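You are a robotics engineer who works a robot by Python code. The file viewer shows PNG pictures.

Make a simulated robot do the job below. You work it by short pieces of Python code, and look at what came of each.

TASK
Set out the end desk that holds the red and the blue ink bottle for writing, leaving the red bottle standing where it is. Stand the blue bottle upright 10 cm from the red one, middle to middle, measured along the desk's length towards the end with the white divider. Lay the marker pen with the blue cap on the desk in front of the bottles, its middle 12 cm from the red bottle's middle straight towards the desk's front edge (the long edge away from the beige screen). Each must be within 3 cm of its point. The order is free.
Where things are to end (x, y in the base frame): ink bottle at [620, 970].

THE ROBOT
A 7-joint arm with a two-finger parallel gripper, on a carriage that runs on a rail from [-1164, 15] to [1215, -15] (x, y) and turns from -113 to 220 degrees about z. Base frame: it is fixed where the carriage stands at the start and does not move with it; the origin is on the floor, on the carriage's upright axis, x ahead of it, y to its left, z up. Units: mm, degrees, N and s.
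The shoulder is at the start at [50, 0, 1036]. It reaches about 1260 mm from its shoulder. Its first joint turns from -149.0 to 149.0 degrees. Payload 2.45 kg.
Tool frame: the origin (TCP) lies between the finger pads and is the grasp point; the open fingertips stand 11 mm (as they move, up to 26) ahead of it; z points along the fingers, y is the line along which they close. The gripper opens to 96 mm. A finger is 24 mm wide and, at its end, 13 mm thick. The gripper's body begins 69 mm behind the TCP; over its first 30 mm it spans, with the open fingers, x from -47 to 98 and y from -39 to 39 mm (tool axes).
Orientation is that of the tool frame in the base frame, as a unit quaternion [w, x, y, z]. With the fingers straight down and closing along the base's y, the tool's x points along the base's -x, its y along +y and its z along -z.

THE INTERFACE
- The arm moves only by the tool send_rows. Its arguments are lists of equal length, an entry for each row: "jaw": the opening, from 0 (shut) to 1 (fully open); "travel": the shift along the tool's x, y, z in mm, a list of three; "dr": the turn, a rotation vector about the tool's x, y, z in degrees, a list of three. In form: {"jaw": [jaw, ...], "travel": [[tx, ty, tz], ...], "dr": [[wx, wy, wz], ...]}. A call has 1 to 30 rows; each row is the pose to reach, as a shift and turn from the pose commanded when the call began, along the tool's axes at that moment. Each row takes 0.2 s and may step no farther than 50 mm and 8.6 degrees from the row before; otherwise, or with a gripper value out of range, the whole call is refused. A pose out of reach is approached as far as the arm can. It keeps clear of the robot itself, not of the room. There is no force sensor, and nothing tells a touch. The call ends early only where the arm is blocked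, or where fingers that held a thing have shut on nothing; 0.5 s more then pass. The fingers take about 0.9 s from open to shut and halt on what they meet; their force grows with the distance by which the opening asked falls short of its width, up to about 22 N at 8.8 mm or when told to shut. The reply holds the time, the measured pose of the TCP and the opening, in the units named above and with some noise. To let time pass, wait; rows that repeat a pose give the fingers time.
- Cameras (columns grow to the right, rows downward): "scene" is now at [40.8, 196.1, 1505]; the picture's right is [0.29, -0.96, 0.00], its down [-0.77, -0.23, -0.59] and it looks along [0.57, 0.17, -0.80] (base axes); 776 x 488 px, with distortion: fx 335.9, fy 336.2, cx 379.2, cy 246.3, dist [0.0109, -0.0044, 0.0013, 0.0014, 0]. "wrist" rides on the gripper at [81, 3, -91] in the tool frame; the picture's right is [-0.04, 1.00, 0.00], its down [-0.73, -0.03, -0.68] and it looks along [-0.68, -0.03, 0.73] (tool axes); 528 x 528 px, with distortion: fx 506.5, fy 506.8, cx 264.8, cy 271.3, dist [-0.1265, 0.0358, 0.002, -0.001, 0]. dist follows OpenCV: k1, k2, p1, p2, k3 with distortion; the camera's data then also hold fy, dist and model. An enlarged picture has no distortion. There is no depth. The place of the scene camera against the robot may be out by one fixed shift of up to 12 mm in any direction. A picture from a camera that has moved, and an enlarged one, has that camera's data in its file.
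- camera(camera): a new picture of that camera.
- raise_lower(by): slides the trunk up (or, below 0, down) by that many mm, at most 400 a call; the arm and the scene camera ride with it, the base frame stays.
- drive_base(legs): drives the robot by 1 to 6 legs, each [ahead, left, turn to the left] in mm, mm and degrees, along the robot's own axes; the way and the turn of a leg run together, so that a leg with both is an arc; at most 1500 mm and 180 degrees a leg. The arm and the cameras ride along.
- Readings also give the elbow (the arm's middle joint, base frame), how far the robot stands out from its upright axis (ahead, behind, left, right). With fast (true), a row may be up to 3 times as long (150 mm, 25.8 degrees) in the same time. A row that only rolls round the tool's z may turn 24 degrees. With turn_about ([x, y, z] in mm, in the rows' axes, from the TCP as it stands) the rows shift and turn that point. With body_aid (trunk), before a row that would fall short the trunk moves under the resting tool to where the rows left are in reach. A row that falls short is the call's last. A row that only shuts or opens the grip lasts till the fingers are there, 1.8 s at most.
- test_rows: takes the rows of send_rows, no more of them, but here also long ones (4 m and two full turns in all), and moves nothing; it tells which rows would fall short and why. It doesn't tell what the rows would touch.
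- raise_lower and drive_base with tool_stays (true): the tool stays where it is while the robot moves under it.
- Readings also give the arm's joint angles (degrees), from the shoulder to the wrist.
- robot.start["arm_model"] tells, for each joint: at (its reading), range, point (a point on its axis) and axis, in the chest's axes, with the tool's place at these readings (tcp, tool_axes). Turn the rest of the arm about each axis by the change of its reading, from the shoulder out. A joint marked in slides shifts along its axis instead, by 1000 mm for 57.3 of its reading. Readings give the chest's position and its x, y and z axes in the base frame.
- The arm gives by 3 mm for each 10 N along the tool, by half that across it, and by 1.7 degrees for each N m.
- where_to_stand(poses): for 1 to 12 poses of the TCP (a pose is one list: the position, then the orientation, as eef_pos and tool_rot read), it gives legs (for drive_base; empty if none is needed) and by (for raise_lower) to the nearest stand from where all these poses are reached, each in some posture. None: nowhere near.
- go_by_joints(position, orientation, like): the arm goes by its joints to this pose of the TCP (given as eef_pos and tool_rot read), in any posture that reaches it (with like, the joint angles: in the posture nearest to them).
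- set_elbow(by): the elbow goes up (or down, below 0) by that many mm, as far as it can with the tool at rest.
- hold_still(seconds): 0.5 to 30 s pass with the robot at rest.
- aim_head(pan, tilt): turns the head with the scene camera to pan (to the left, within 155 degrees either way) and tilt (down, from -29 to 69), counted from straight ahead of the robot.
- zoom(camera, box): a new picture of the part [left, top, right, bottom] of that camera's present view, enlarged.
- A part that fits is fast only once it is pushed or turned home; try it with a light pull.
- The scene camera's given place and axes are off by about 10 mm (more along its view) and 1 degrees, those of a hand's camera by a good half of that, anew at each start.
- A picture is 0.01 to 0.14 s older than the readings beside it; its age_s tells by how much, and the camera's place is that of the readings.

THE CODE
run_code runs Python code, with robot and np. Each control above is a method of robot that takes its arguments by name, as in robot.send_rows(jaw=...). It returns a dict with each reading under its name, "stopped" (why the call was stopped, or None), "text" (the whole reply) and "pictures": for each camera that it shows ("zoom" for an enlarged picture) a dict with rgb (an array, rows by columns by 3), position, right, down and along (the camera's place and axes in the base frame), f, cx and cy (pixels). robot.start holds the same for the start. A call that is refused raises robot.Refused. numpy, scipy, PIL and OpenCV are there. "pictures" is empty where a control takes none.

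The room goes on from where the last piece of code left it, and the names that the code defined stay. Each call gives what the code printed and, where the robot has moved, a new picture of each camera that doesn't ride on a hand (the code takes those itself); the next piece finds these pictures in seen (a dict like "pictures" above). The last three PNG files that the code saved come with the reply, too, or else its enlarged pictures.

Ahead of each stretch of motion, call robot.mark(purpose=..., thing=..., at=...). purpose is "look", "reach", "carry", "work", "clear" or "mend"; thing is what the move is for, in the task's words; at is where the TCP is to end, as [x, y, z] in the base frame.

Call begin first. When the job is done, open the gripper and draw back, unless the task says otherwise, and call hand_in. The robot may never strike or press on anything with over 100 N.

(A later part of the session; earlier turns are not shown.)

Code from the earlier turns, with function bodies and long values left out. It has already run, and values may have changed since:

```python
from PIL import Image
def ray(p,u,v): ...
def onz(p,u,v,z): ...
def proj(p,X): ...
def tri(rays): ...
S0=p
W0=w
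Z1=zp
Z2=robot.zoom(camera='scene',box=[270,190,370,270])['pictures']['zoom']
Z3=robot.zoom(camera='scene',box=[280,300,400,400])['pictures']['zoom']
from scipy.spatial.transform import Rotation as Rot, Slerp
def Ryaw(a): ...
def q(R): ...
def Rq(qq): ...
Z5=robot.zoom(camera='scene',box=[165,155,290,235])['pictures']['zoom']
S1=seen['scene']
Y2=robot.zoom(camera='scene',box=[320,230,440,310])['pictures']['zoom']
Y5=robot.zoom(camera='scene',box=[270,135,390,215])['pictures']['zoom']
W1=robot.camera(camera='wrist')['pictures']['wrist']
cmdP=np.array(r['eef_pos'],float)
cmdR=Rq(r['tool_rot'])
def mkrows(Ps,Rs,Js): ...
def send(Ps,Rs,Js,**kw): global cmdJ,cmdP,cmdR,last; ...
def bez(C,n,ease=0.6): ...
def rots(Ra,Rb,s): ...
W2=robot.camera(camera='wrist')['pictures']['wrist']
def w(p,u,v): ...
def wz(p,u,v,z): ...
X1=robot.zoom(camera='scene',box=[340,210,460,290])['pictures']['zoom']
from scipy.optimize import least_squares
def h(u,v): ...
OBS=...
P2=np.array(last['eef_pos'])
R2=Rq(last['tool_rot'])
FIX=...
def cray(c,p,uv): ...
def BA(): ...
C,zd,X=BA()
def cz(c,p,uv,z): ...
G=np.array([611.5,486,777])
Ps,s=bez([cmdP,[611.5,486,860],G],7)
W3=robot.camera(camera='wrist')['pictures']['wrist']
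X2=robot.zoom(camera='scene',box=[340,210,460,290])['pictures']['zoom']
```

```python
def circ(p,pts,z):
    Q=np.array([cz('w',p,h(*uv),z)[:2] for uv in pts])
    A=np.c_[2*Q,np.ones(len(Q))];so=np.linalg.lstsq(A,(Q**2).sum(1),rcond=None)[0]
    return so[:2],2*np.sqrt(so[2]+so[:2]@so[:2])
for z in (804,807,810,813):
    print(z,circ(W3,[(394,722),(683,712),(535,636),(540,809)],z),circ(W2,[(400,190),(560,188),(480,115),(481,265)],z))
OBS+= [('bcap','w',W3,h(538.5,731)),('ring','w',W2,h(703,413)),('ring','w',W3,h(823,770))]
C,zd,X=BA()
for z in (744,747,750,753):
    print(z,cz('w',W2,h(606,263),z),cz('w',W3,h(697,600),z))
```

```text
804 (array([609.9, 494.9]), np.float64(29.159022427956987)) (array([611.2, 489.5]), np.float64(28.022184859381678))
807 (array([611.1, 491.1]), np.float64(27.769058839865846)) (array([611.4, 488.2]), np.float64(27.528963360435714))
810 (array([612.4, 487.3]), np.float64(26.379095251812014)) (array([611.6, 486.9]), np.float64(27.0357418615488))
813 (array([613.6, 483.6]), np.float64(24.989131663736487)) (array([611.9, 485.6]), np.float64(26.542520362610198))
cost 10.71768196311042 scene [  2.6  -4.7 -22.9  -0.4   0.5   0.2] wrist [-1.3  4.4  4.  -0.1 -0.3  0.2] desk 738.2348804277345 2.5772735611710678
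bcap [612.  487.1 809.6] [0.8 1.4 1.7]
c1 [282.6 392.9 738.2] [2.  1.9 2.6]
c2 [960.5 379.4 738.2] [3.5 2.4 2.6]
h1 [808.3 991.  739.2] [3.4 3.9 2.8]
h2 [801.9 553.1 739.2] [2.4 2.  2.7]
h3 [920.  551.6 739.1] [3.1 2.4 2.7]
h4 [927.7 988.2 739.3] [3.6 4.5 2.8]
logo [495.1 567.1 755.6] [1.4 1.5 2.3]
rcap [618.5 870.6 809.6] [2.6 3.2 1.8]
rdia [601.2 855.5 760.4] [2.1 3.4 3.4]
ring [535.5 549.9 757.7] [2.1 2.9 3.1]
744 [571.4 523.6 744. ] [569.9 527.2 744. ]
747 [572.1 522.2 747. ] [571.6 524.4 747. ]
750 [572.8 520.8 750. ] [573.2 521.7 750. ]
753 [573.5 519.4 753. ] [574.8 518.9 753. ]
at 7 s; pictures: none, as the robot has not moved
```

```python
robot.mark(purpose='reach',thing='blue ink bottle',at=G.tolist())
r=send([cmdP],[cmdR],[0])
if 35<r['finger_gap']<46:
    B=np.array([620,970.5,777])
    robot.mark(purpose='carry',thing='blue ink bottle',at=B.tolist())
    Ps,s=bez([G,G+[0,0,150],(G+B)/2+[0,0,130],B+[0,0,185],B+[0,0,25]],20)
    print(Ps)
    send(Ps,[cmdR]*20,[0]*20)
W4=robot.camera(camera='wrist')['pictures']['wrist']
Image.fromarray(W4['rgb']).resize((1056,1056),Image.LANCZOS).save('w4.png')
X3=robot.zoom(camera='scene',box=[255,130,375,210])['pictures']['zoom']
Image.fromarray(X3['rgb']).save('x3.png')
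```

```text
clock: 8.6
eef_pos: [612.0, 486.2, 776.8]
tool_rot: [0.001, 0.82, -0.573, 0.0]
finger_gap: 41.2
joint angles: [-28.0, 85.4, 2.5, 2.5, 0.0, -85.6, -51.7]
elbow: [560.3, 400.0, 1000.0]
joints allow a turn about the tool's z of: [220.0, -120.0]
trunk travel left (down, up): [-541.0, 169.0]
robot x, y, heading: [280.2, -5.2, 30.0]
stands out: [1042.0, 1482.0, 960.0, 694.0]
chest position: [281.5, -5.6, 1035.9]
chest axes: [[0.8629, 0.5053, 0.0], [-0.5053, 0.8629, 0.0], [0.0, 0.0, 1.0]]
head pan, tilt: [16.9, 53.5]
[[611.5 486.9 791.7]
 [611.6 491.4 810.7]
 [611.8 502.4 832. ]
 [612.1 521.2 852.2]
 [612.6 547.  869.3]
 [613.1 577.9 883. ]
 [613.7 612.2 893.5]
 [614.4 648.9 901.5]
 [615.  687.1 907.2]
 [615.7 726.1 910.9]
 [616.4 765.2 912.6]
 [617.1 803.9 912. ]
 [617.7 841.3 908.8]
 [618.4 876.6 902.5]
 [618.9 908.7 892.2]
 [619.4 935.7 877. ]
 [619.7 954.9 857.2]
 [619.9 965.5 835.8]
 [620.  969.7 816.7]
 [620.  970.5 802. ]]
clock: 13.1
eef_pos: [620.9, 970.3, 803.0]
tool_rot: [0.002, 0.82, -0.573, 0.001]
finger_gap: 41.2
joint angles: [-42.4, 89.0, 15.3, 15.3, 0.0, -89.2, -37.4]
elbow: [595.6, 875.9, 1021.1]
joints allow a turn about the tool's z of: [210.0, -130.0]
trunk travel left (down, up): [-541.0, 169.0]
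robot x, y, heading: [280.2, -5.2, 30.0]
stands out: [1042.0, 1482.0, 960.0, 694.0]
chest position: [283.7, -3.8, 1037.0]
chest axes: [[0.8629, 0.5053, -0.0001], [-0.5053, 0.8629, -0.0001], [0.0, 0.0001, 1.0]]
head pan, tilt: [16.9, 53.5]
at 13 s; pictures: scene, w4.png, x3.png
```

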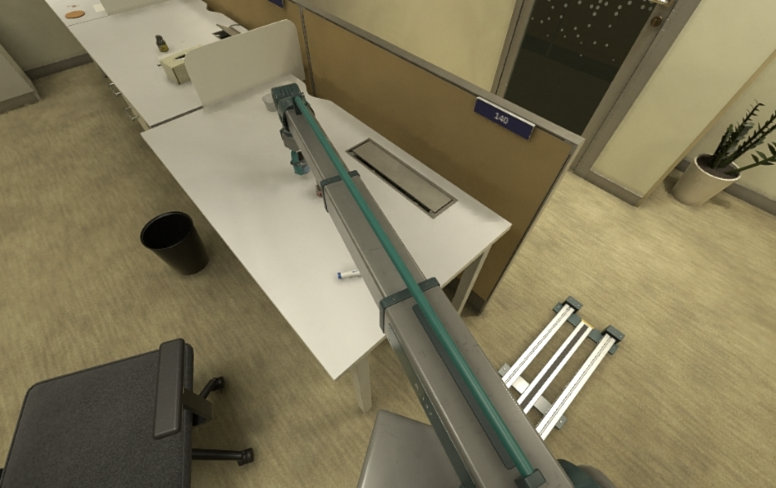

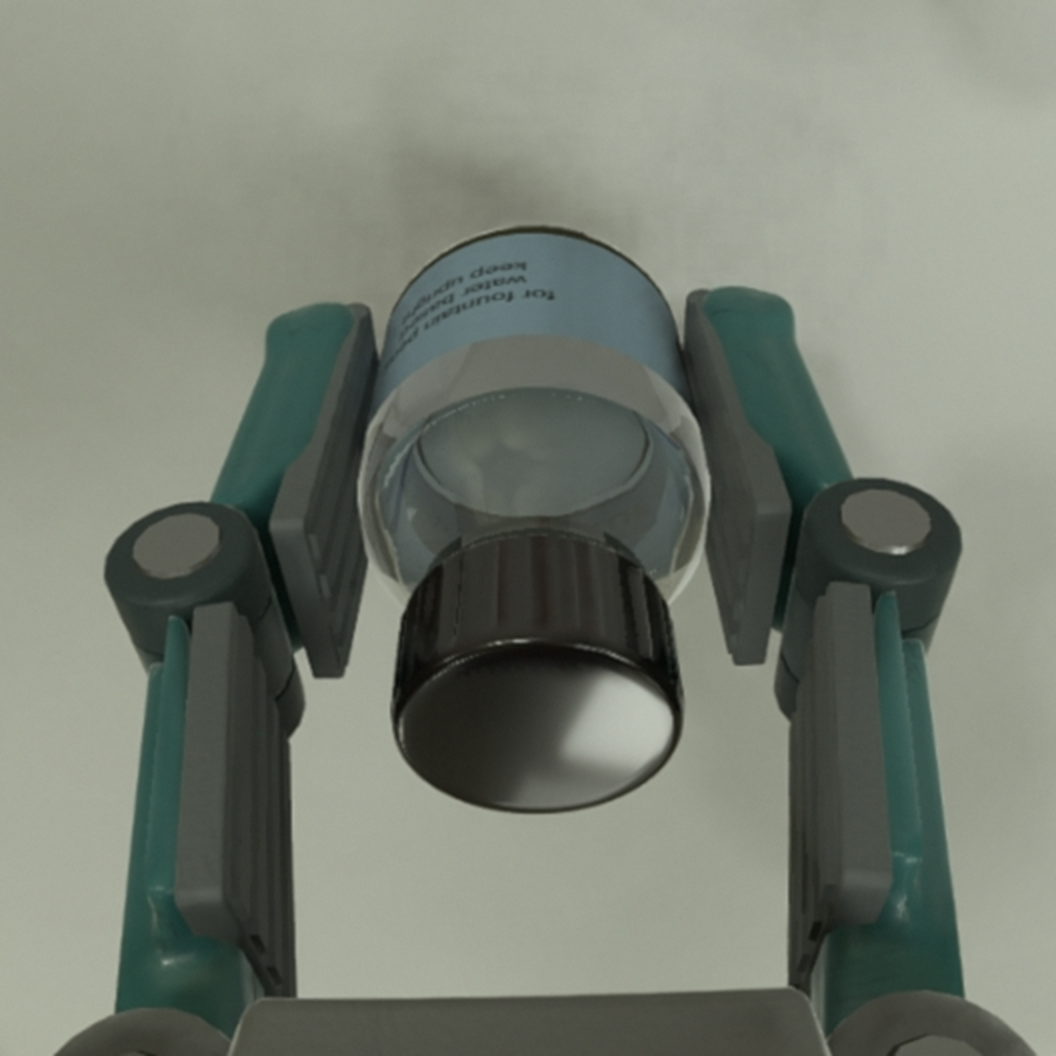

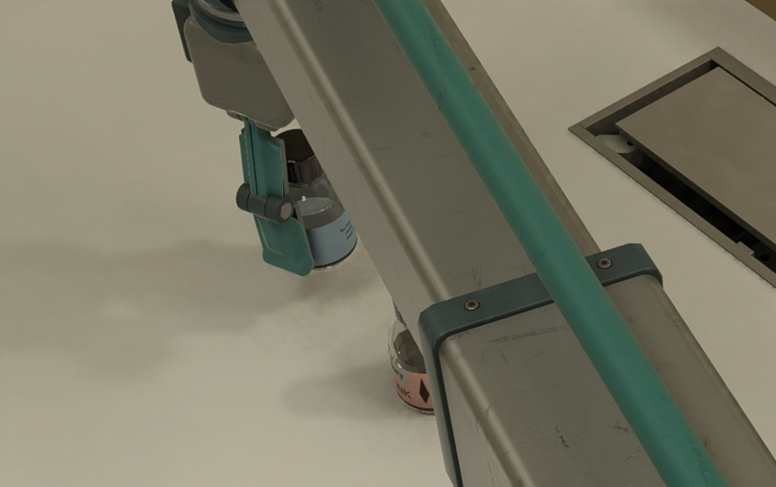

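```python
robot.mark(purpose='carry',thing='blue ink bottle',at=[620,970.5,775])
Ps=[[620,970.5,z] for z in (792,783,777.5,775)]
send(Ps,[cmdR]*4,[0]*4)
W5=robot.camera(camera='wrist')['pictures']['wrist']
Image.fromarray(W5['rgb']).resize((1056,1056),Image.LANCZOS).save('w5.png')
X4=robot.zoom(camera='scene',box=[255,130,375,210])['pictures']['zoom']
Image.fromarray(X4['rgb']).save('x4.png')
```

```text
clock: 14.0
eef_pos: [619.7, 970.5, 775.9]
tool_rot: [0.001, 0.82, -0.573, 0.0]
finger_gap: 41.2
joint angles: [-42.4, 87.5, 15.3, 15.3, 0.0, -87.7, -37.3]
elbow: [592.9, 877.5, 995.6]
joints allow a turn about the tool's z of: [210.0, -130.0]
trunk travel left (down, up): [-541.0, 169.0]
robot x, y, heading: [280.2, -5.2, 30.0]
stands out: [1042.0, 1482.0, 960.0, 694.0]
chest position: [283.6, -3.9, 1037.0]
chest axes: [[0.8629, 0.5053, 0.0], [-0.5053, 0.8629, 0.0], [0.0, 0.0, 1.0]]
head pan, tilt: [16.9, 53.5]
at 14 s; pictures: scene, w5.png, x4.png
```

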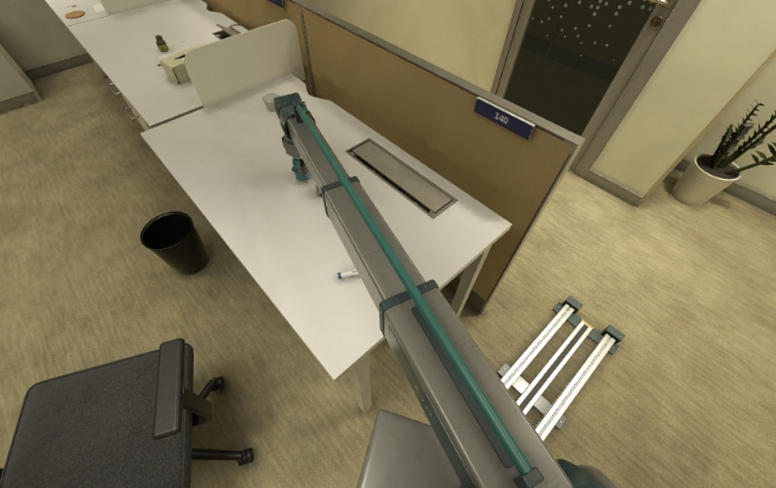

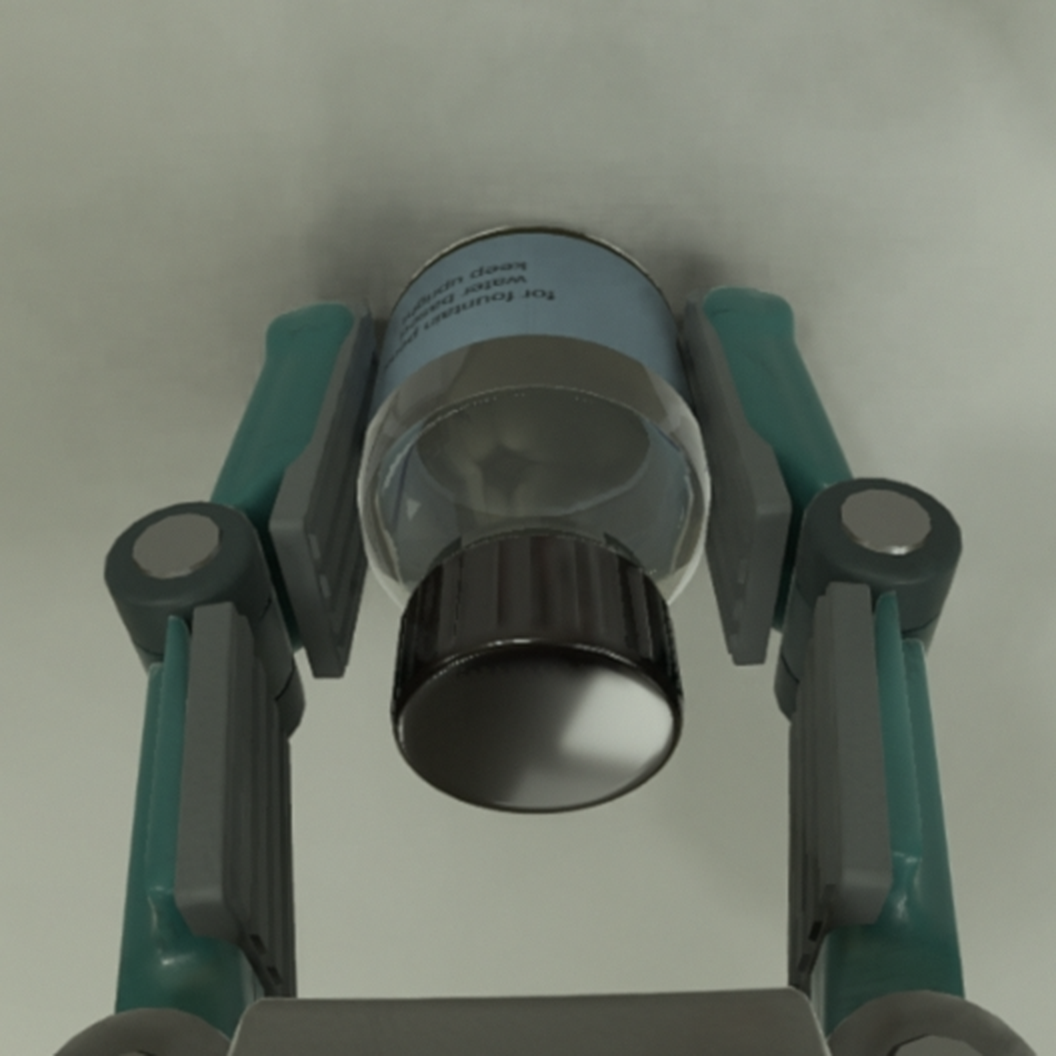

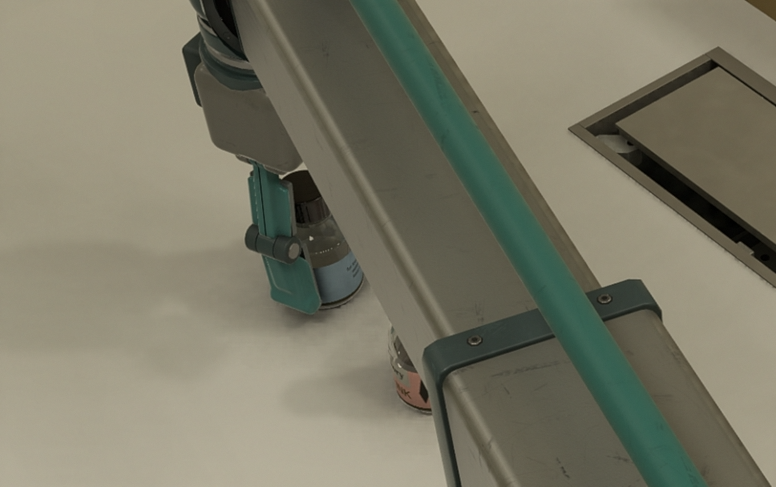

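```python
a=cz('w',W2,h(606,263),749);b=cz('w',W2,h(878,566),749)
M=(a+b)/2;myaw=np.degrees(np.arctan2(*(b-a)[[1,0]]));print(a,b,M,myaw)
robot.mark(purpose='clear',thing='blue ink bottle',at=[620,970.5,775])
r=send([cmdP],[cmdR],[0.68])
if r['finger_gap']>58:
    E=np.array([M[0],M[1],815])
    robot.mark(purpose='reach',thing='marker pen with the blue cap',at=E.tolist())
    up=[[620,970.5,z] for z in (788,810,837)]
    Ps,s=bez([up[-1],[620,970.5,940],[560,800,915],E+[0,0,100],E],17,ease=0.35)
    print(Ps)
    send(up+list(Ps),[cmdR]*3+rots(cmdR,Ryaw(myaw),s*1.1-0.05),[0.68]*3+[0.68]*5+[0.5]*12)
W6=robot.camera(camera='wrist')['pictures']['wrist']
Image.fromarray(W6['rgb']).resize((1056,1056),Image.LANCZOS).save('w6.png')
X5=robot.zoom(camera='scene',box=[255,130,375,210])['pictures']['zoom']
Image.fromarray(X5['rgb']).save('x5.png')
```

```text
[572.6 521.3 749. ] [455.1 591.7 749. ] [513.9 556.5 749. ] 149.05551446530723
clock: 14.8
eef_pos: [620.2, 971.2, 772.9]
tool_rot: [0.001, 0.82, -0.573, 0.0]
finger_gap: 65.6
joint angles: [-42.4, 87.4, 15.3, 15.3, 0.0, -87.5, -37.3]
elbow: [592.7, 875.3, 995.0]
joints allow a turn about the tool's z of: [210.0, -130.0]
trunk travel left (down, up): [-541.0, 169.0]
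robot x, y, heading: [280.2, -5.2, 30.0]
stands out: [1042.0, 1482.0, 960.0, 694.0]
chest position: [283.6, -3.8, 1036.9]
chest axes: [[0.8629, 0.5053, 0.0], [-0.5053, 0.8629, 0.0], [0.0, 0.0001, 1.0]]
head pan, tilt: [16.9, 53.5]
[[618.9 967.4 857.5]
 [614.9 955.3 877.7]
 [608.2 934.1 892.6]
 [600.2 907.7 902.1]
 [591.7 878.3 907.7]
 [582.9 847.  910.5]
 [574.1 814.4 911.3]
 [565.4 781.2 910.3]
 [556.9 747.8 907.8]
 [548.8 714.6 903.9]
 [541.1 682.3 898.3]
 [534.  651.2 891.1]
 [527.5 622.2 881.8]
 [521.9 596.2 869.9]
 [517.5 574.7 854.5]
 [514.7 560.7 835.3]
 [513.9 556.5 815. ]]
clock: 19.3
eef_pos: [513.6, 555.3, 814.8]
tool_rot: [0.001, 0.964, -0.266, 0.002]
finger_gap: 47.5
joint angles: [-40.3, 89.5, 3.1, 3.1, -0.2, -89.6, -78.5]
elbow: [478.3, 461.7, 1034.9]
joints allow a turn about the tool's z of: [250.0, -90.0]
trunk travel left (down, up): [-541.0, 169.0]
robot x, y, heading: [280.2, -5.2, 30.0]
stands out: [1042.0, 1482.0, 960.0, 694.0]
chest position: [283.6, -3.9, 1037.0]
chest axes: [[0.8629, 0.5053, 0.0], [-0.5053, 0.8629, 0.0], [0.0, 0.0, 1.0]]
head pan, tilt: [16.9, 53.5]
at 19 s; pictures: scene, w6.png, x5.png
```

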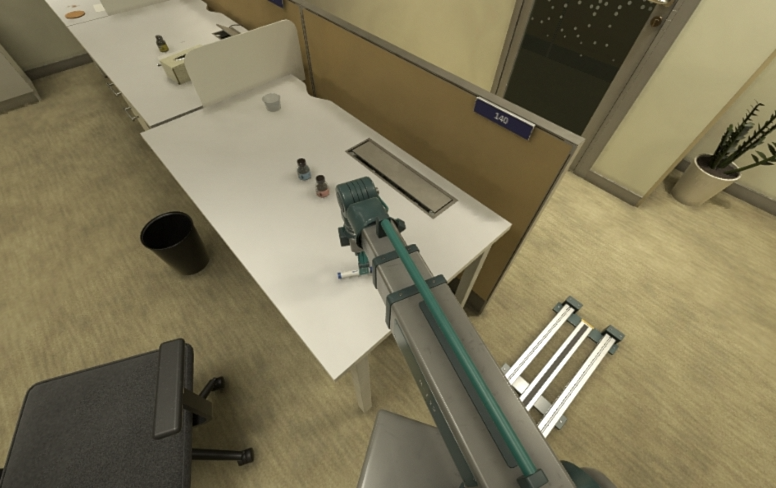

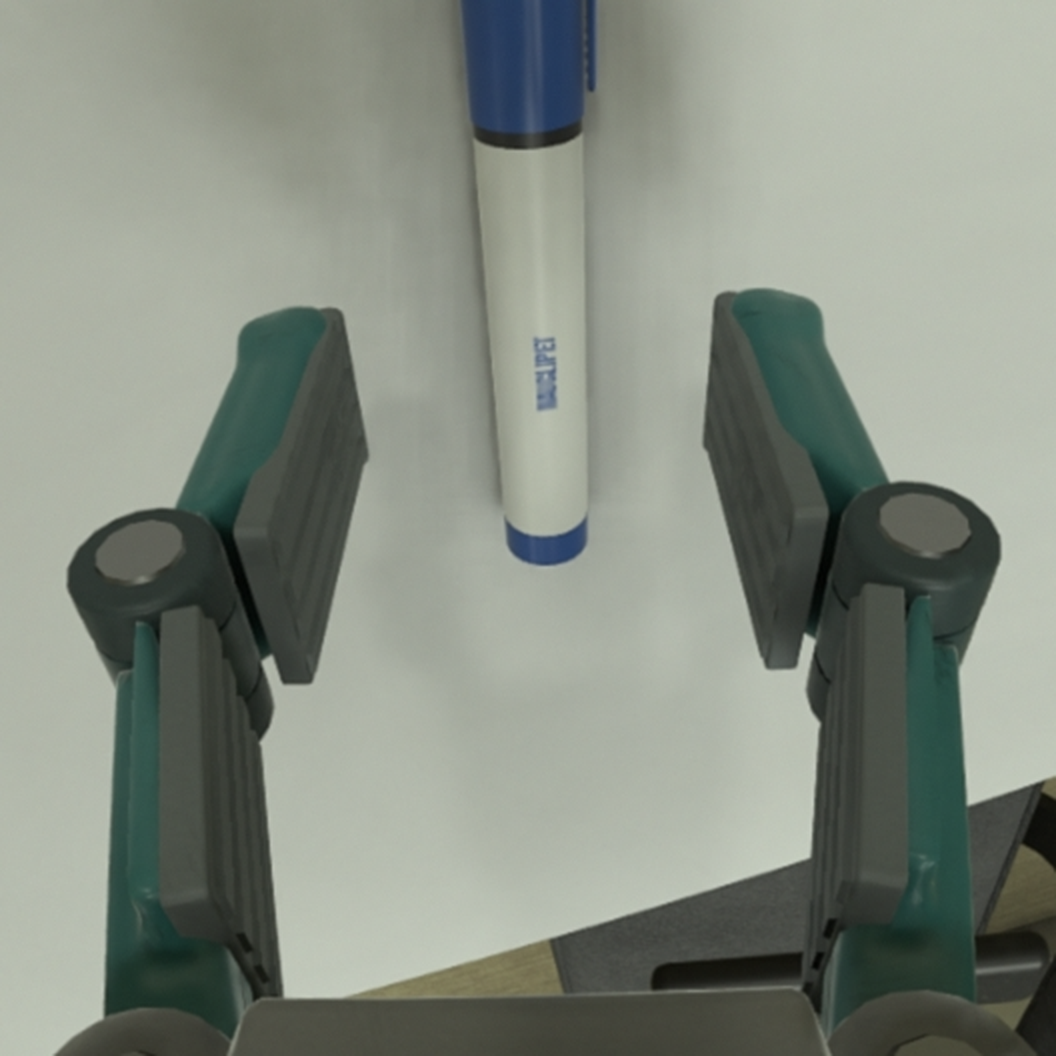

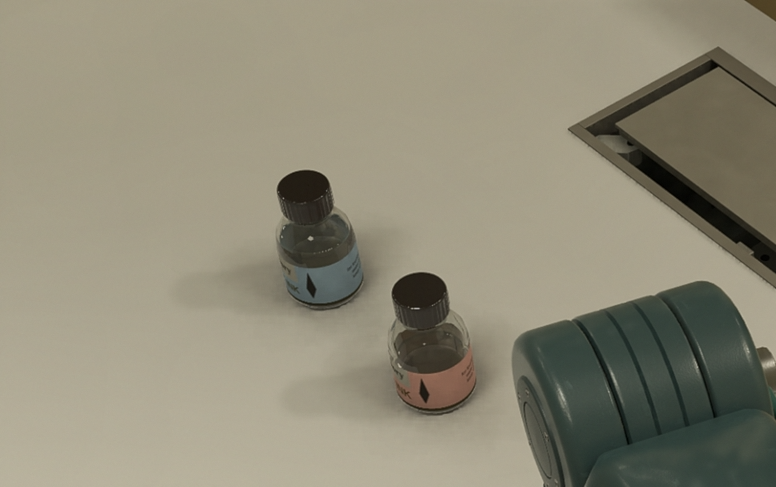

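```python
OBS+=[('logo','w',W6,h(546,373))]
print(tri([cray(C['w'],W2,h(808,493)),cray(C['w'],W6,h(546,373))]))
print('raw',tri([w(W2,808,493),w(W6,546,373)]))
C,zd,X=BA()
bb=cz('s',X5,(303.5,186.5),809.6);rr=cz('s',X5,(420,290.5),809.6);print('blue',bb,'red',rr,bb-rr)
for z in (746,749,752):
    print(z,cz('w',W6,h(528,125),z),cz('w',W6,h(546.5,541),z),cz('w',W2,h(878,566),z),'dia',np.linalg.norm(cz('w',W6,h(488,300),z)-cz('w',W6,h(586,297),z)))
# fingertip corners in tool frame
P6=np.array(last['eef_pos']);R6=Rq(last['tool_rot'])
for (l,rg) in [((341,310),(716,294)),((369,457),(703,443))]:
    o,d1=cray(C['w'],W6,h(*l));o,d2=cray(C['w'],W6,h(*rg))
    o=R6.T@(o-P6);d1=R6.T@d1;d2=R6.T@d2
    print(o+d1*(-23.8-o[1])/d1[1],o+d2*(23.8-o[1])/d2[1])
# bottle base rim in the grasp picture
for z in (738,740,742,744): print(z,np.linalg.norm(cz('w',W3,h(528,227),z)[:2]-X['bcap'][:2]))
```

```text
(array([495.3, 566.5, 757. ]), [np.float64(0.2157978658793143), np.float64(0.21885221281944126)])
raw (array([492.4, 564.5, 748.4]), [np.float64(1.8998286851160269), np.float64(1.8998286851159625)])
cost 10.800806299127883 scene [  2.7  -4.4 -22.9  -0.4   0.5   0.1] wrist [-1.4  4.4  3.8 -0.1 -0.2  0.2] desk 738.6162266618011 2.4000871536526107
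bcap [612.  487.1 809.6] [0.8 1.4 1.7]
c1 [282.5 392.7 738.6] [2.  1.9 2.4]
c2 [960.2 379.6 738.6] [3.4 2.4 2.5]
h1 [808.  990.9 739.6] [3.3 3.9 2.6]
h2 [801.7 553.2 739.6] [2.3 2.  2.6]
h3 [919.7 551.7 739.5] [3.  2.3 2.6]
h4 [927.4 988.2 739.6] [3.5 4.4 2.6]
logo [494.8 566.9 756.1] [1.2 1.1 2.1]
rcap [618.4 870.8 809.6] [2.5 3.1 1.8]
rdia [601.1 855.6 760.5] [2.1 3.4 3.4]
ring [535.5 549.8 757.8] [2.1 2.9 3.1]
blue [622.9 977.3 809.6] red [619.5 871.2 809.6] [  3.4 106.1   0. ]
746 [529.8 547.4 746. ] [453.3 593.3 746. ] [452.7 594.  746. ] dia 17.29318894310544
749 [530.7 546.8 749. ] [455.6 591.8 749. ] [455.  591.7 749. ] dia 16.967825828707962
752 [531.6 546.2 752. ] [458.  590.4 752. ] [457.2 589.4 752. ] dia 16.642462714310387
[ 15.6 -23.8  16. ] [ 6.3 23.8 33.2]
[ -6.8 -23.8  16.3] [-19.9  23.8  33.8]
738 15.579932447667872
740 16.5165923759769
742 17.453562514453367
744 18.390795449603385
at 19 s; pictures: none, as the robot has not moved
```

```python
GM=np.array([514,556.7,770])
robot.mark(purpose='reach',thing='marker pen with the blue cap',at=GM.tolist())
send([[514,556.7,z] for z in (800,785,775,770)],[cmdR]*4,[0.42]*4)
W7=robot.camera(camera='wrist')['pictures']['wrist']
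Image.fromarray(W7['rgb']).resize((1056,1056),Image.LANCZOS).save('w7.png')
X6=robot.zoom(camera='scene',box=[305,225,425,305])['pictures']['zoom']
Image.fromarray(X6['rgb']).save('x6.png')
```

```text
clock: 20.5
eef_pos: [513.9, 557.0, 769.7]
tool_rot: [0.001, 0.964, -0.266, 0.002]
finger_gap: 40.6
joint angles: [-40.4, 85.0, 3.2, 3.2, -0.2, -85.1, -78.4]
elbow: [483.7, 461.2, 994.0]
joints allow a turn about the tool's z of: [250.0, -90.0]
trunk travel left (down, up): [-541.0, 169.0]
robot x, y, heading: [280.2, -5.2, 30.0]
stands out: [1042.0, 1482.0, 960.0, 694.0]
chest position: [283.6, -3.9, 1037.0]
chest axes: [[0.8629, 0.5053, 0.0], [-0.5053, 0.8629, 0.0], [0.0, 0.0, 1.0]]
head pan, tilt: [16.9, 53.5]
at 21 s; pictures: scene, w7.png, x6.png
```

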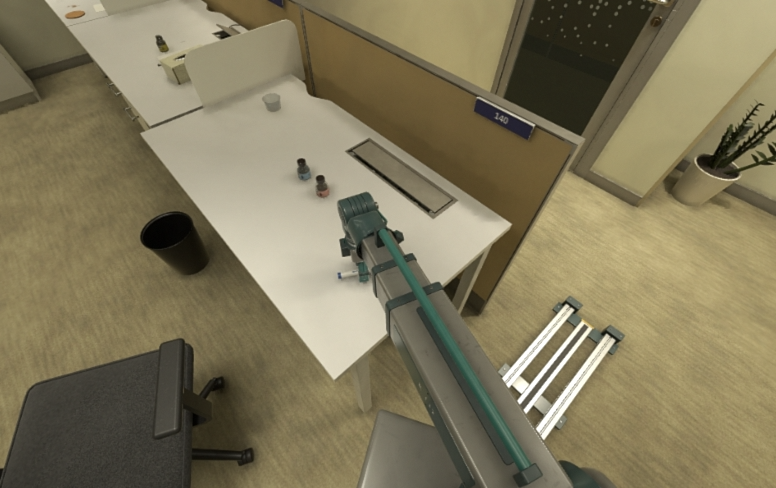

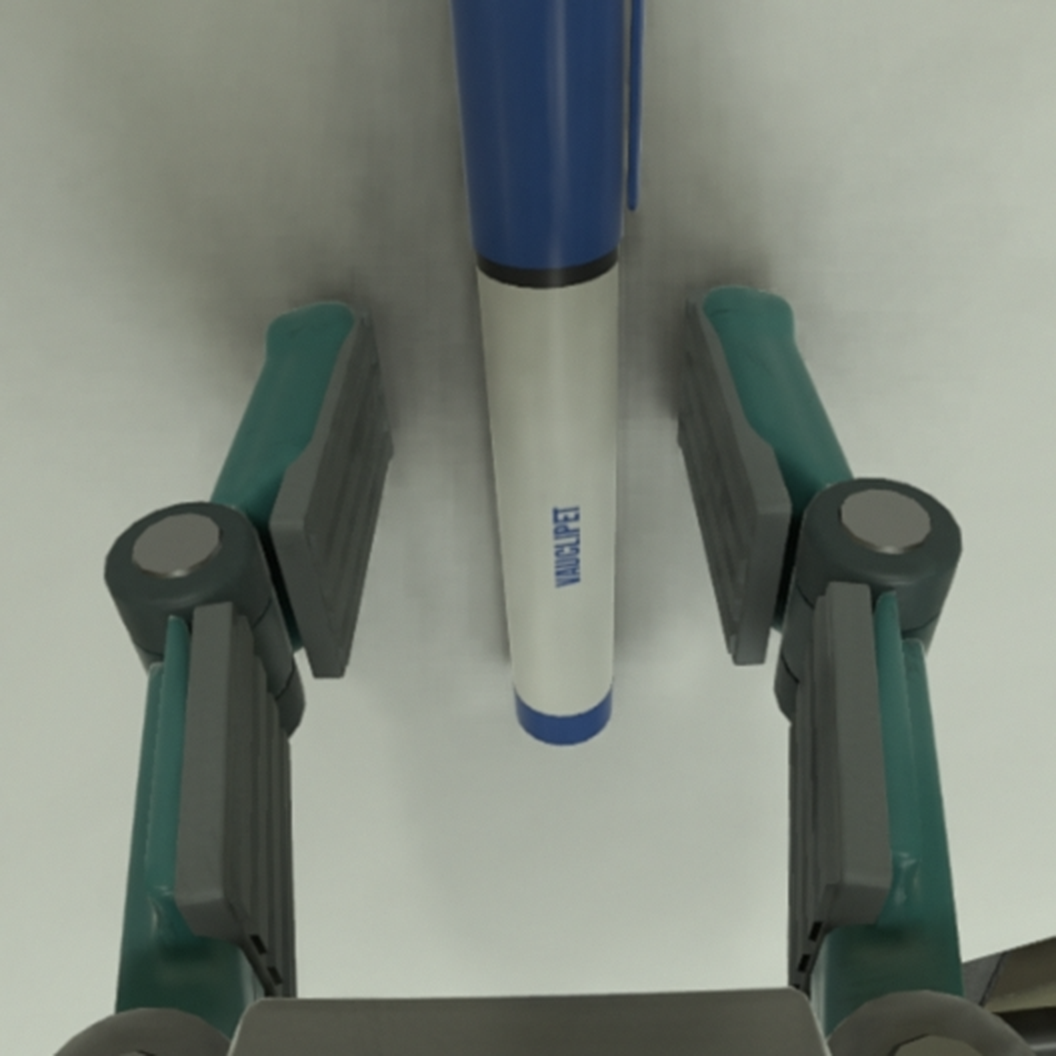

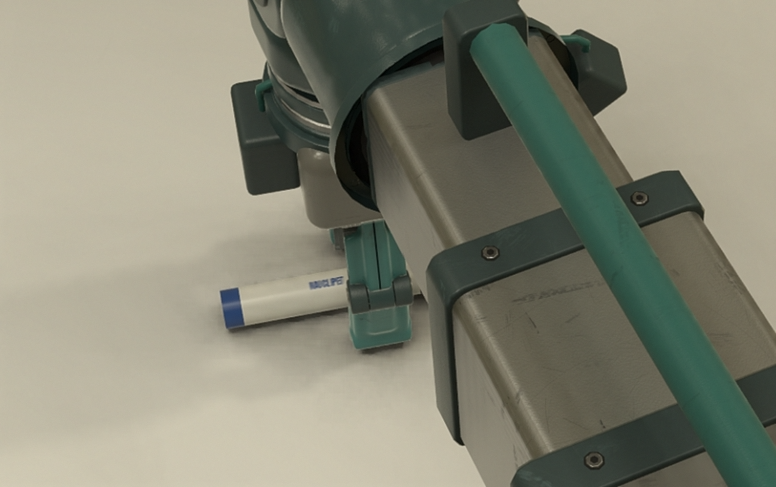

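```python
lg=tri([cray(C['w'],W2,h(808,493)),cray(C['w'],W6,h(546,373)),cray(C['w'],W7,h(567,547))]);print(lg)
assert lg[0][2]>755
robot.mark(purpose='reach',thing='marker pen with the blue cap',at=GM.tolist())
r=send([cmdP+cmdR@[0,1.8,0]],[cmdR],[0])
W8=robot.camera(camera='wrist')['pictures']['wrist']
Image.fromarray(W8['rgb']).resize((1056,1056),Image.LANCZOS).save('w8.png')
if 13<r['finger_gap']<20:
    A=cmdP.copy();T=np.array([497.5,869,770])
    robot.mark(purpose='carry',thing='marker pen with the blue cap',at=T.tolist())
    Ps,s=bez([A,A+[0,0,90],T+[0,0,100],T+[0,0,18]],14)
    send(Ps,rots(cmdR,Ryaw(89),s*1.14-0.07),[0]*14)
    W9=robot.camera(camera='wrist')['pictures']['wrist']
    Image.fromarray(W9['rgb']).resize((1056,1056),Image.LANCZOS).save('w9.png')
    X7=robot.zoom(camera='scene',box=[225,145,365,245])['pictures']['zoom']
    Image.fromarray(X7['rgb']).save('x7.png')
```

```text
(array([497. , 564.7, 760.7]), [np.float64(0.8267814639377715), np.float64(0.6601498034056988), np.float64(0.7114060202320561)])
clock: 21.3
eef_pos: [512.2, 556.4, 769.7]
tool_rot: [0.001, 0.964, -0.266, 0.002]
finger_gap: 17.0
joint angles: [-40.5, 85.0, 3.1, 3.1, -0.2, -85.0, -78.3]
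elbow: [482.0, 462.6, 995.7]
joints allow a turn about the tool's z of: [250.0, -90.0]
trunk travel left (down, up): [-541.0, 169.0]
robot x, y, heading: [280.2, -5.2, 30.0]
stands out: [1042.0, 1482.0, 960.0, 694.0]
chest position: [283.6, -3.9, 1037.0]
chest axes: [[0.8629, 0.5053, 0.0], [-0.5053, 0.8629, 0.0], [0.0, 0.0, 1.0]]
head pan, tilt: [16.9, 53.5]
clock: 24.8
eef_pos: [498.5, 869.6, 786.7]
tool_rot: [-0.001, -0.702, 0.712, -0.002]
finger_gap: 16.4
joint angles: [-48.2, 87.8, 11.7, 11.7, -0.1, -88.0, -10.5]
elbow: [475.7, 773.3, 1006.9]
joints allow a turn about the tool's z of: [180.0, -160.0]
trunk travel left (down, up): [-541.0, 169.0]
robot x, y, heading: [280.2, -5.2, 30.0]
stands out: [1042.0, 1482.0, 960.0, 694.0]
chest position: [283.6, -3.9, 1037.0]
chest axes: [[0.8629, 0.5053, 0.0], [-0.5053, 0.8629, 0.0], [0.0, 0.0, 1.0]]
head pan, tilt: [16.9, 53.5]
at 25 s; pictures: scene, w8.png, w9.png, x7.png
```

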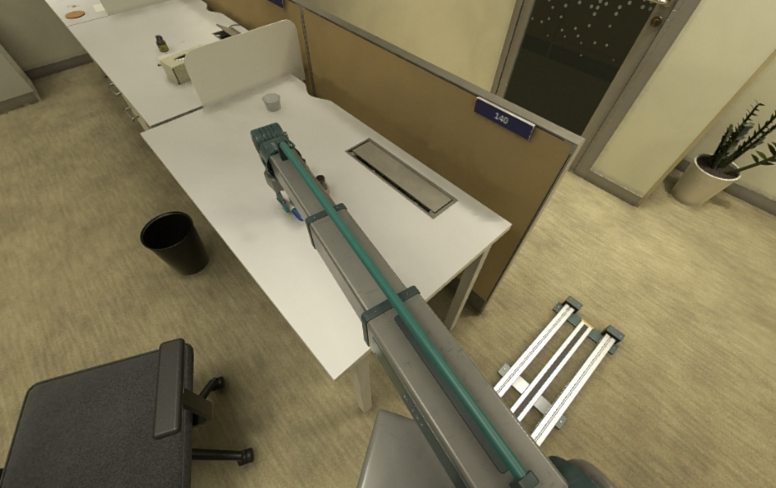

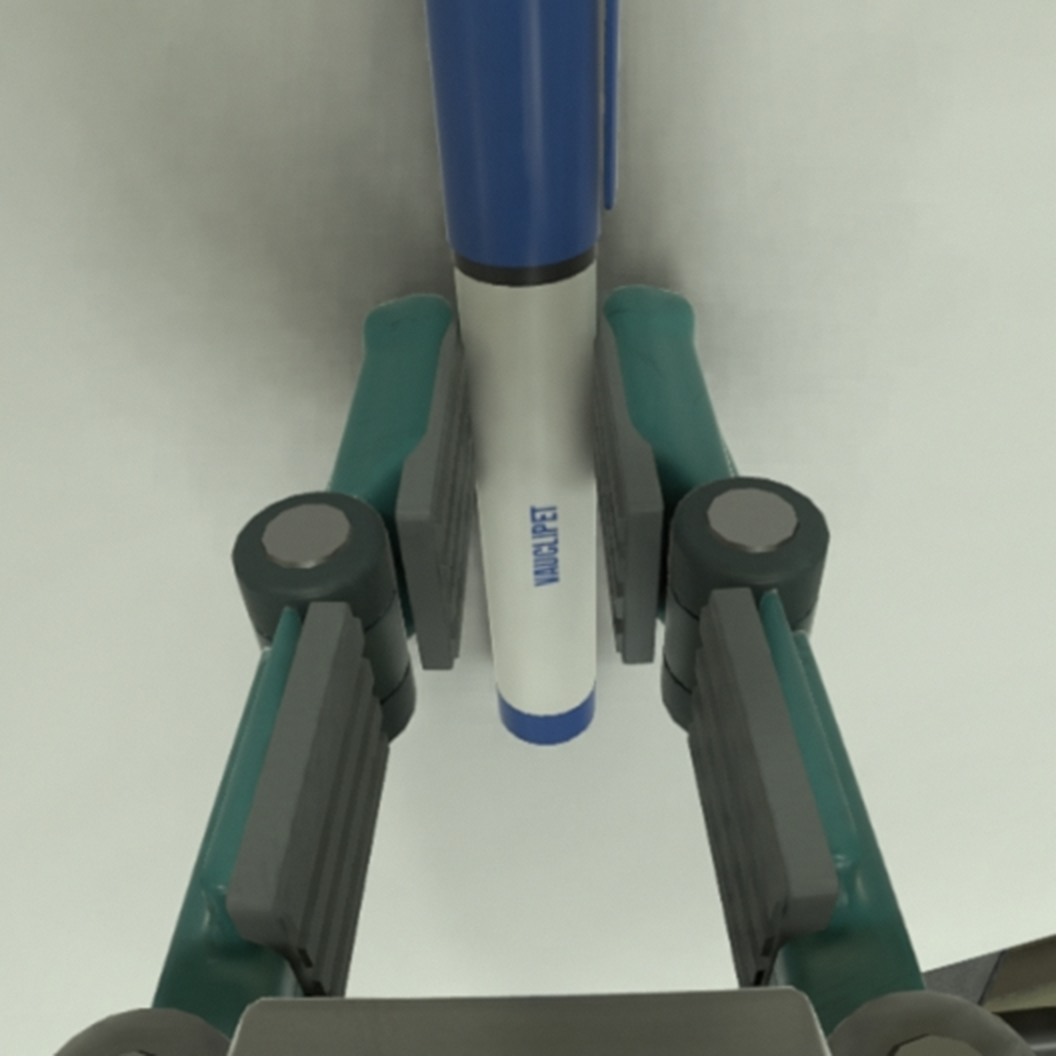

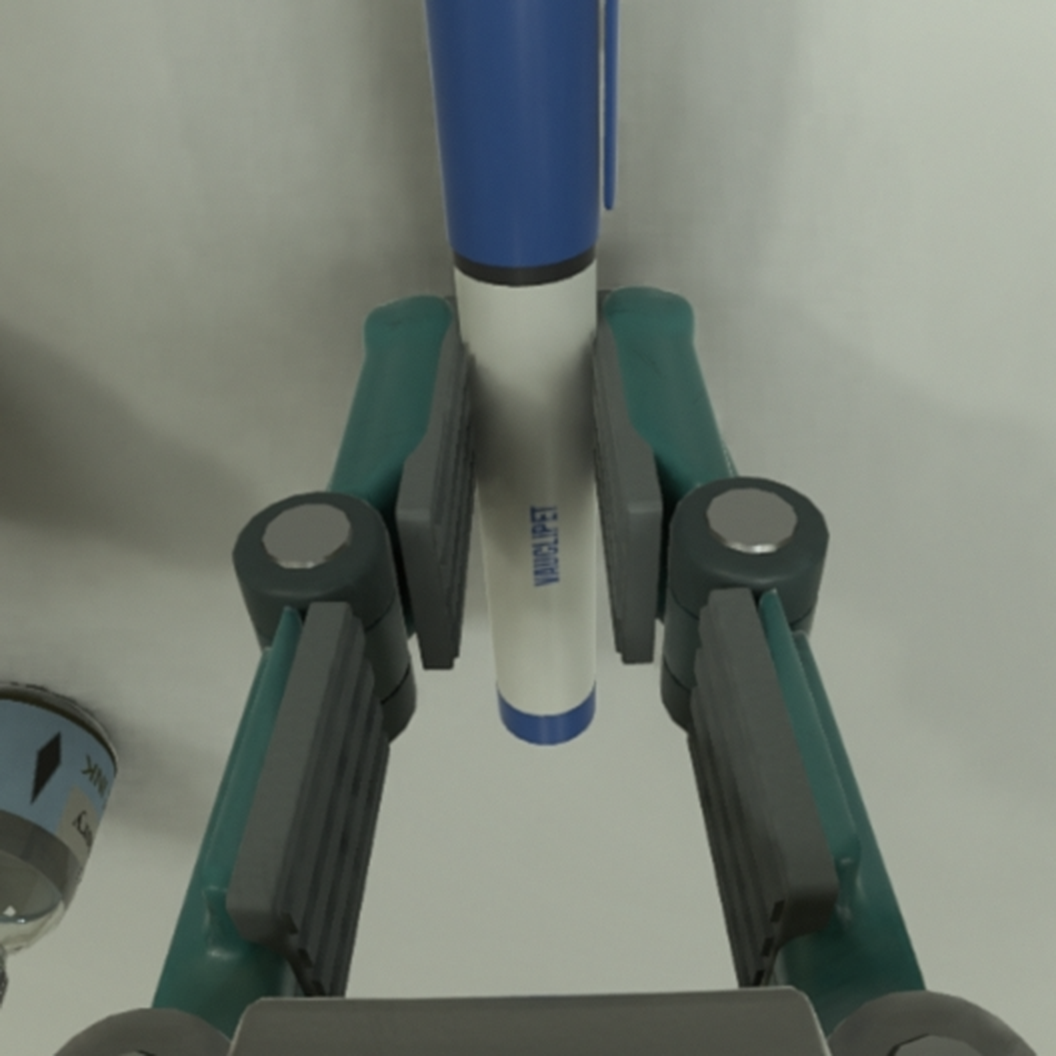

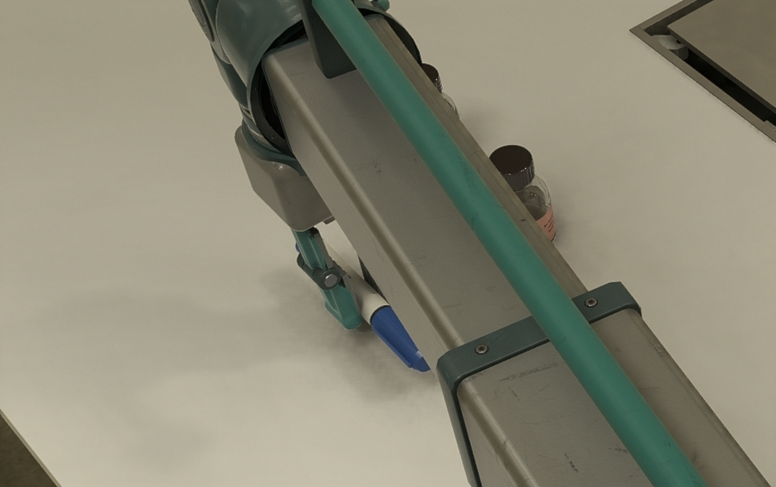

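```python
robot.mark(purpose='carry',thing='marker pen with the blue cap',at=[497.5,869,770])
send([[497.5,869,z] for z in (779,773,770)],[cmdR]*3,[0]*3)
robot.mark(purpose='clear',thing='marker pen with the blue cap',at=[497.5,869,770])
send([cmdP],[cmdR],[0.45])
W10=robot.camera(camera='wrist')['pictures']['wrist']
Image.fromarray(W10['rgb']).resize((1056,1056),Image.LANCZOS).save('w10.png')
```

```text
clock: 25.8
eef_pos: [497.5, 869.3, 769.7]
tool_rot: [-0.001, -0.702, 0.712, -0.002]
finger_gap: 16.4
joint angles: [-48.2, 86.7, 11.7, 11.7, -0.1, -86.9, -10.6]
elbow: [478.7, 770.5, 993.0]
joints allow a turn about the tool's z of: [180.0, -160.0]
trunk travel left (down, up): [-541.0, 169.0]
robot x, y, heading: [280.2, -5.2, 30.0]
stands out: [1042.0, 1482.0, 960.0, 694.0]
chest position: [283.6, -4.0, 1037.0]
chest axes: [[0.8629, 0.5053, 0.0], [-0.5053, 0.8629, 0.0], [0.0, 0.0, 1.0]]
head pan, tilt: [16.9, 53.5]
clock: 26.7
eef_pos: [497.5, 869.2, 769.7]
tool_rot: [-0.001, -0.702, 0.712, -0.002]
finger_gap: 43.8
joint angles: [-48.2, 86.7, 11.7, 11.7, -0.1, -86.9, -10.6]
elbow: [478.7, 770.5, 993.0]
joints allow a turn about the tool's z of: [180.0, -160.0]
trunk travel left (down, up): [-541.0, 169.0]
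robot x, y, heading: [280.2, -5.2, 30.0]
stands out: [1042.0, 1482.0, 960.0, 694.0]
chest position: [283.6, -3.9, 1037.0]
chest axes: [[0.8629, 0.5053, 0.0], [-0.5053, 0.8629, 0.0], [0.0, 0.0, 1.0]]
head pan, tilt: [16.9, 53.5]
at 27 s; pictures: scene, w10.png
```

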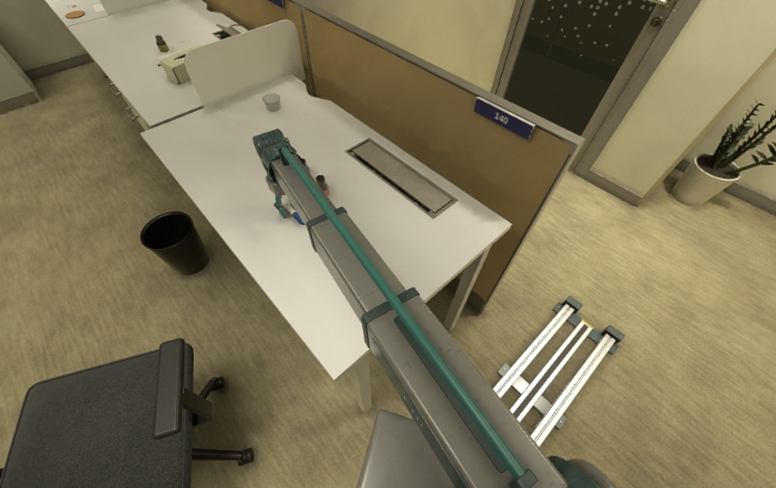

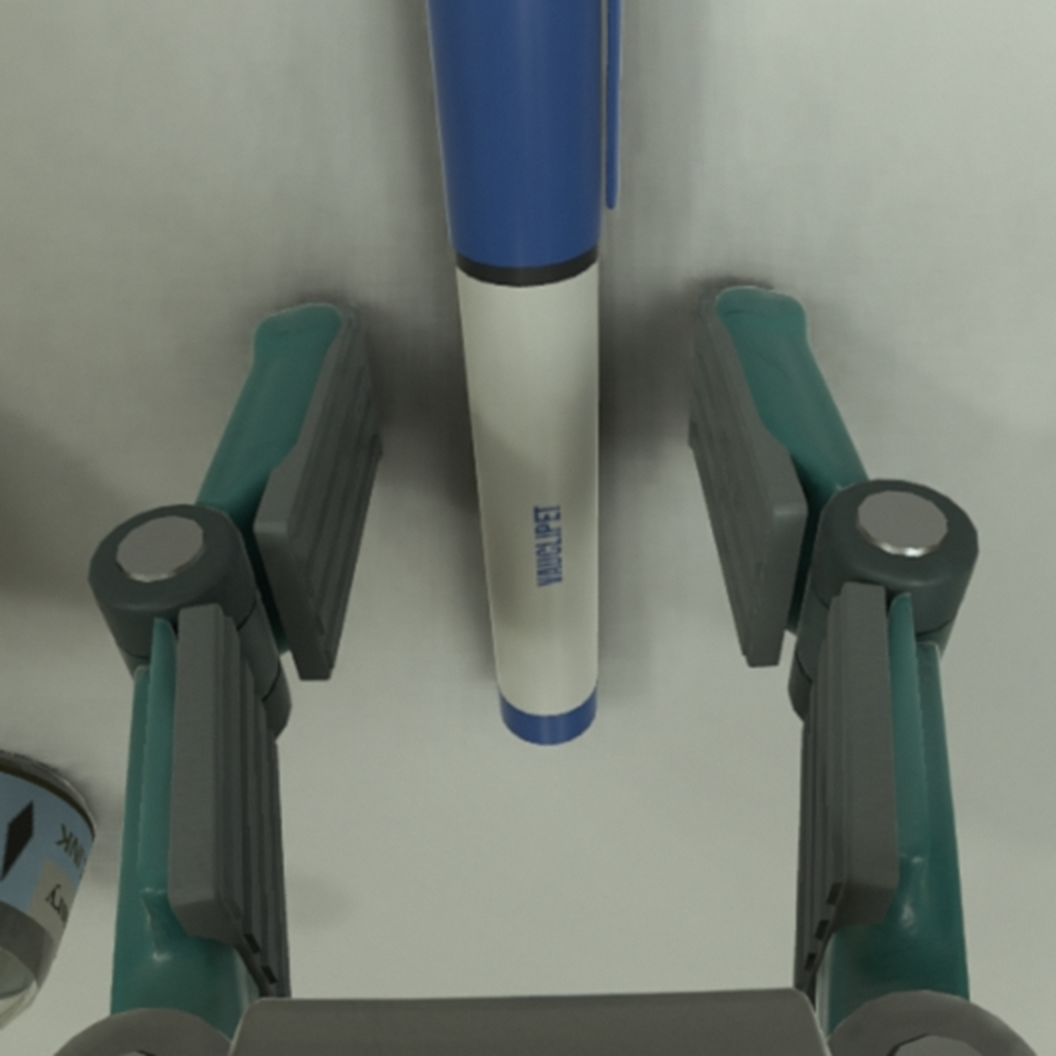

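```python
E=np.array([570,630,950.])
robot.mark(purpose='clear',thing='marker pen with the blue cap',at=E.tolist())
Ps,s=bez([cmdP,cmdP+[0,0,110],cmdP+[5,-25,175],E],12)
send(Ps,[cmdR]*12,list(np.clip(0.45+s*0.9,0,1)))
W11=robot.camera(camera='wrist')['pictures']['wrist']
Image.fromarray(W11['rgb']).resize((1056,1056),Image.LANCZOS).save('w11.png')
X8=robot.zoom(camera='scene',box=[225,145,365,245])['pictures']['zoom']
Image.fromarray(X8['rgb']).save('x8.png')
```

```text
clock: 29.6
eef_pos: [571.5, 629.6, 948.9]
tool_rot: [0.001, -0.702, 0.712, -0.001]
finger_gap: 95.6
joint angles: [-37.7, 101.2, 6.0, 6.0, -0.1, -101.1, -21.1]
elbow: [534.1, 540.4, 1149.1]
joints allow a turn about the tool's z of: [190.0, -150.0]
trunk travel left (down, up): [-541.0, 169.0]
robot x, y, heading: [280.2, -5.2, 30.0]
stands out: [1042.0, 1482.0, 960.0, 694.0]
chest position: [283.6, -3.9, 1037.0]
chest axes: [[0.8629, 0.5054, 0.0], [-0.5054, 0.8629, -0.0001], [0.0, 0.0001, 1.0]]
head pan, tilt: [16.9, 53.5]
at 30 s; pictures: scene, w11.png, x8.png
```

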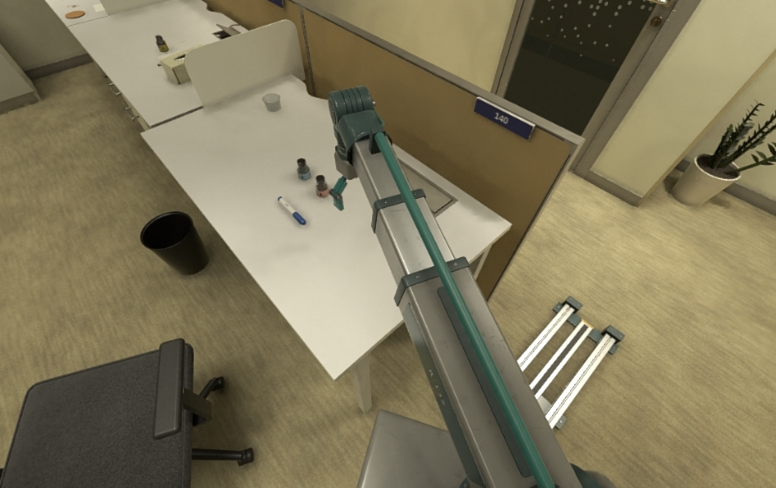

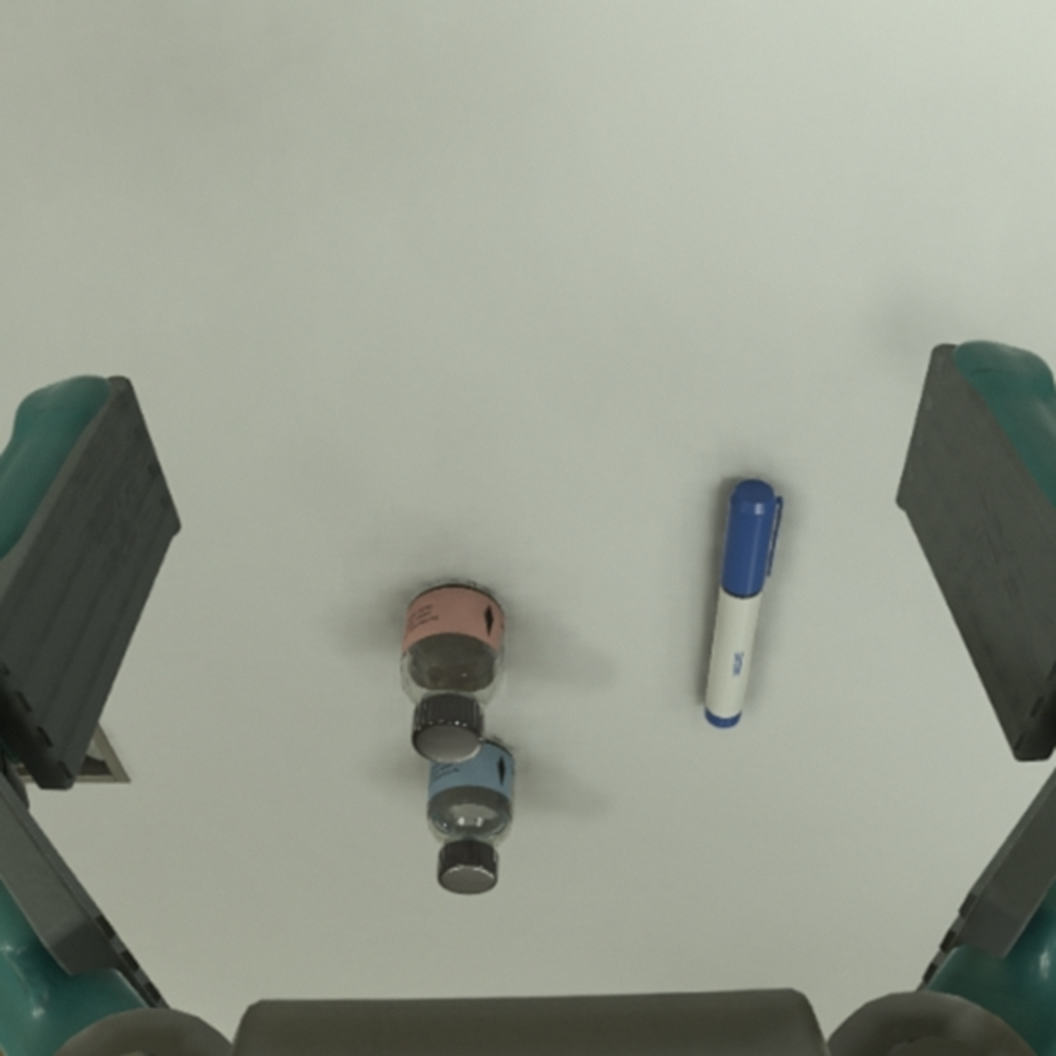

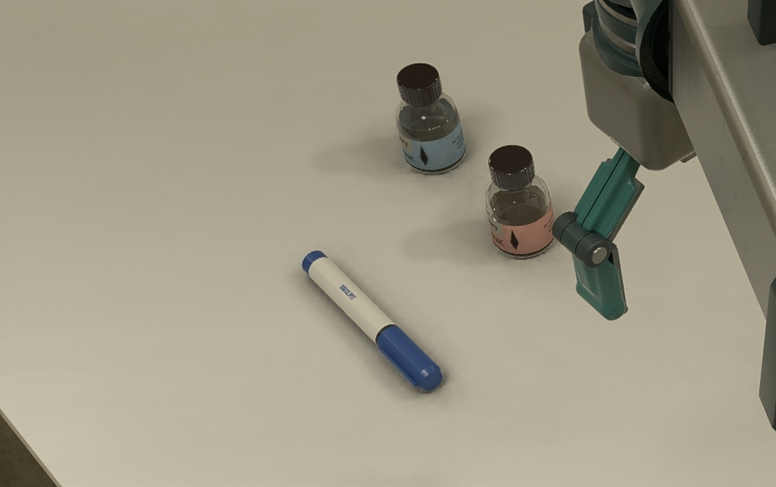

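```python
for c,p,rc,bc,e1,e2 in [('w',W11,h(447.5,742),h(467.5,878.5),h(753,490),h(723,716)),('s',X8,(510.5,159),(418.5,76),(430,381),(313,261))]:
    r_=cz(c,p,rc,810);b_=cz(c,p,bc,810);m_=(cz(c,p,e1,751)+cz(c,p,e2,751))/2
    print(c,'red',r_,'blue',b_,'pen',m_,'blue-red',(b_-r_)[:2],'pen-red',(m_-r_)[:2])
print('red before',cz('s',Y5,(328,260),810))
```

```text
w red [618.5 869.2 810. ] blue [621.7 974.4 810. ] pen [500.  868.5 751. ] blue-red [  3.2 105.2] pen-red [-118.5   -0.7]
s red [618.7 871.  810. ] blue [622.6 976.4 810. ] pen [497.1 870.6 751. ] blue-red [  3.9 105.4] pen-red [-121.6   -0.4]
red before [618.8 871.  810. ]
at 30 s; pictures: none, as the robot has not moved
```

Request:
hand_in()

```text
Handed in.
```

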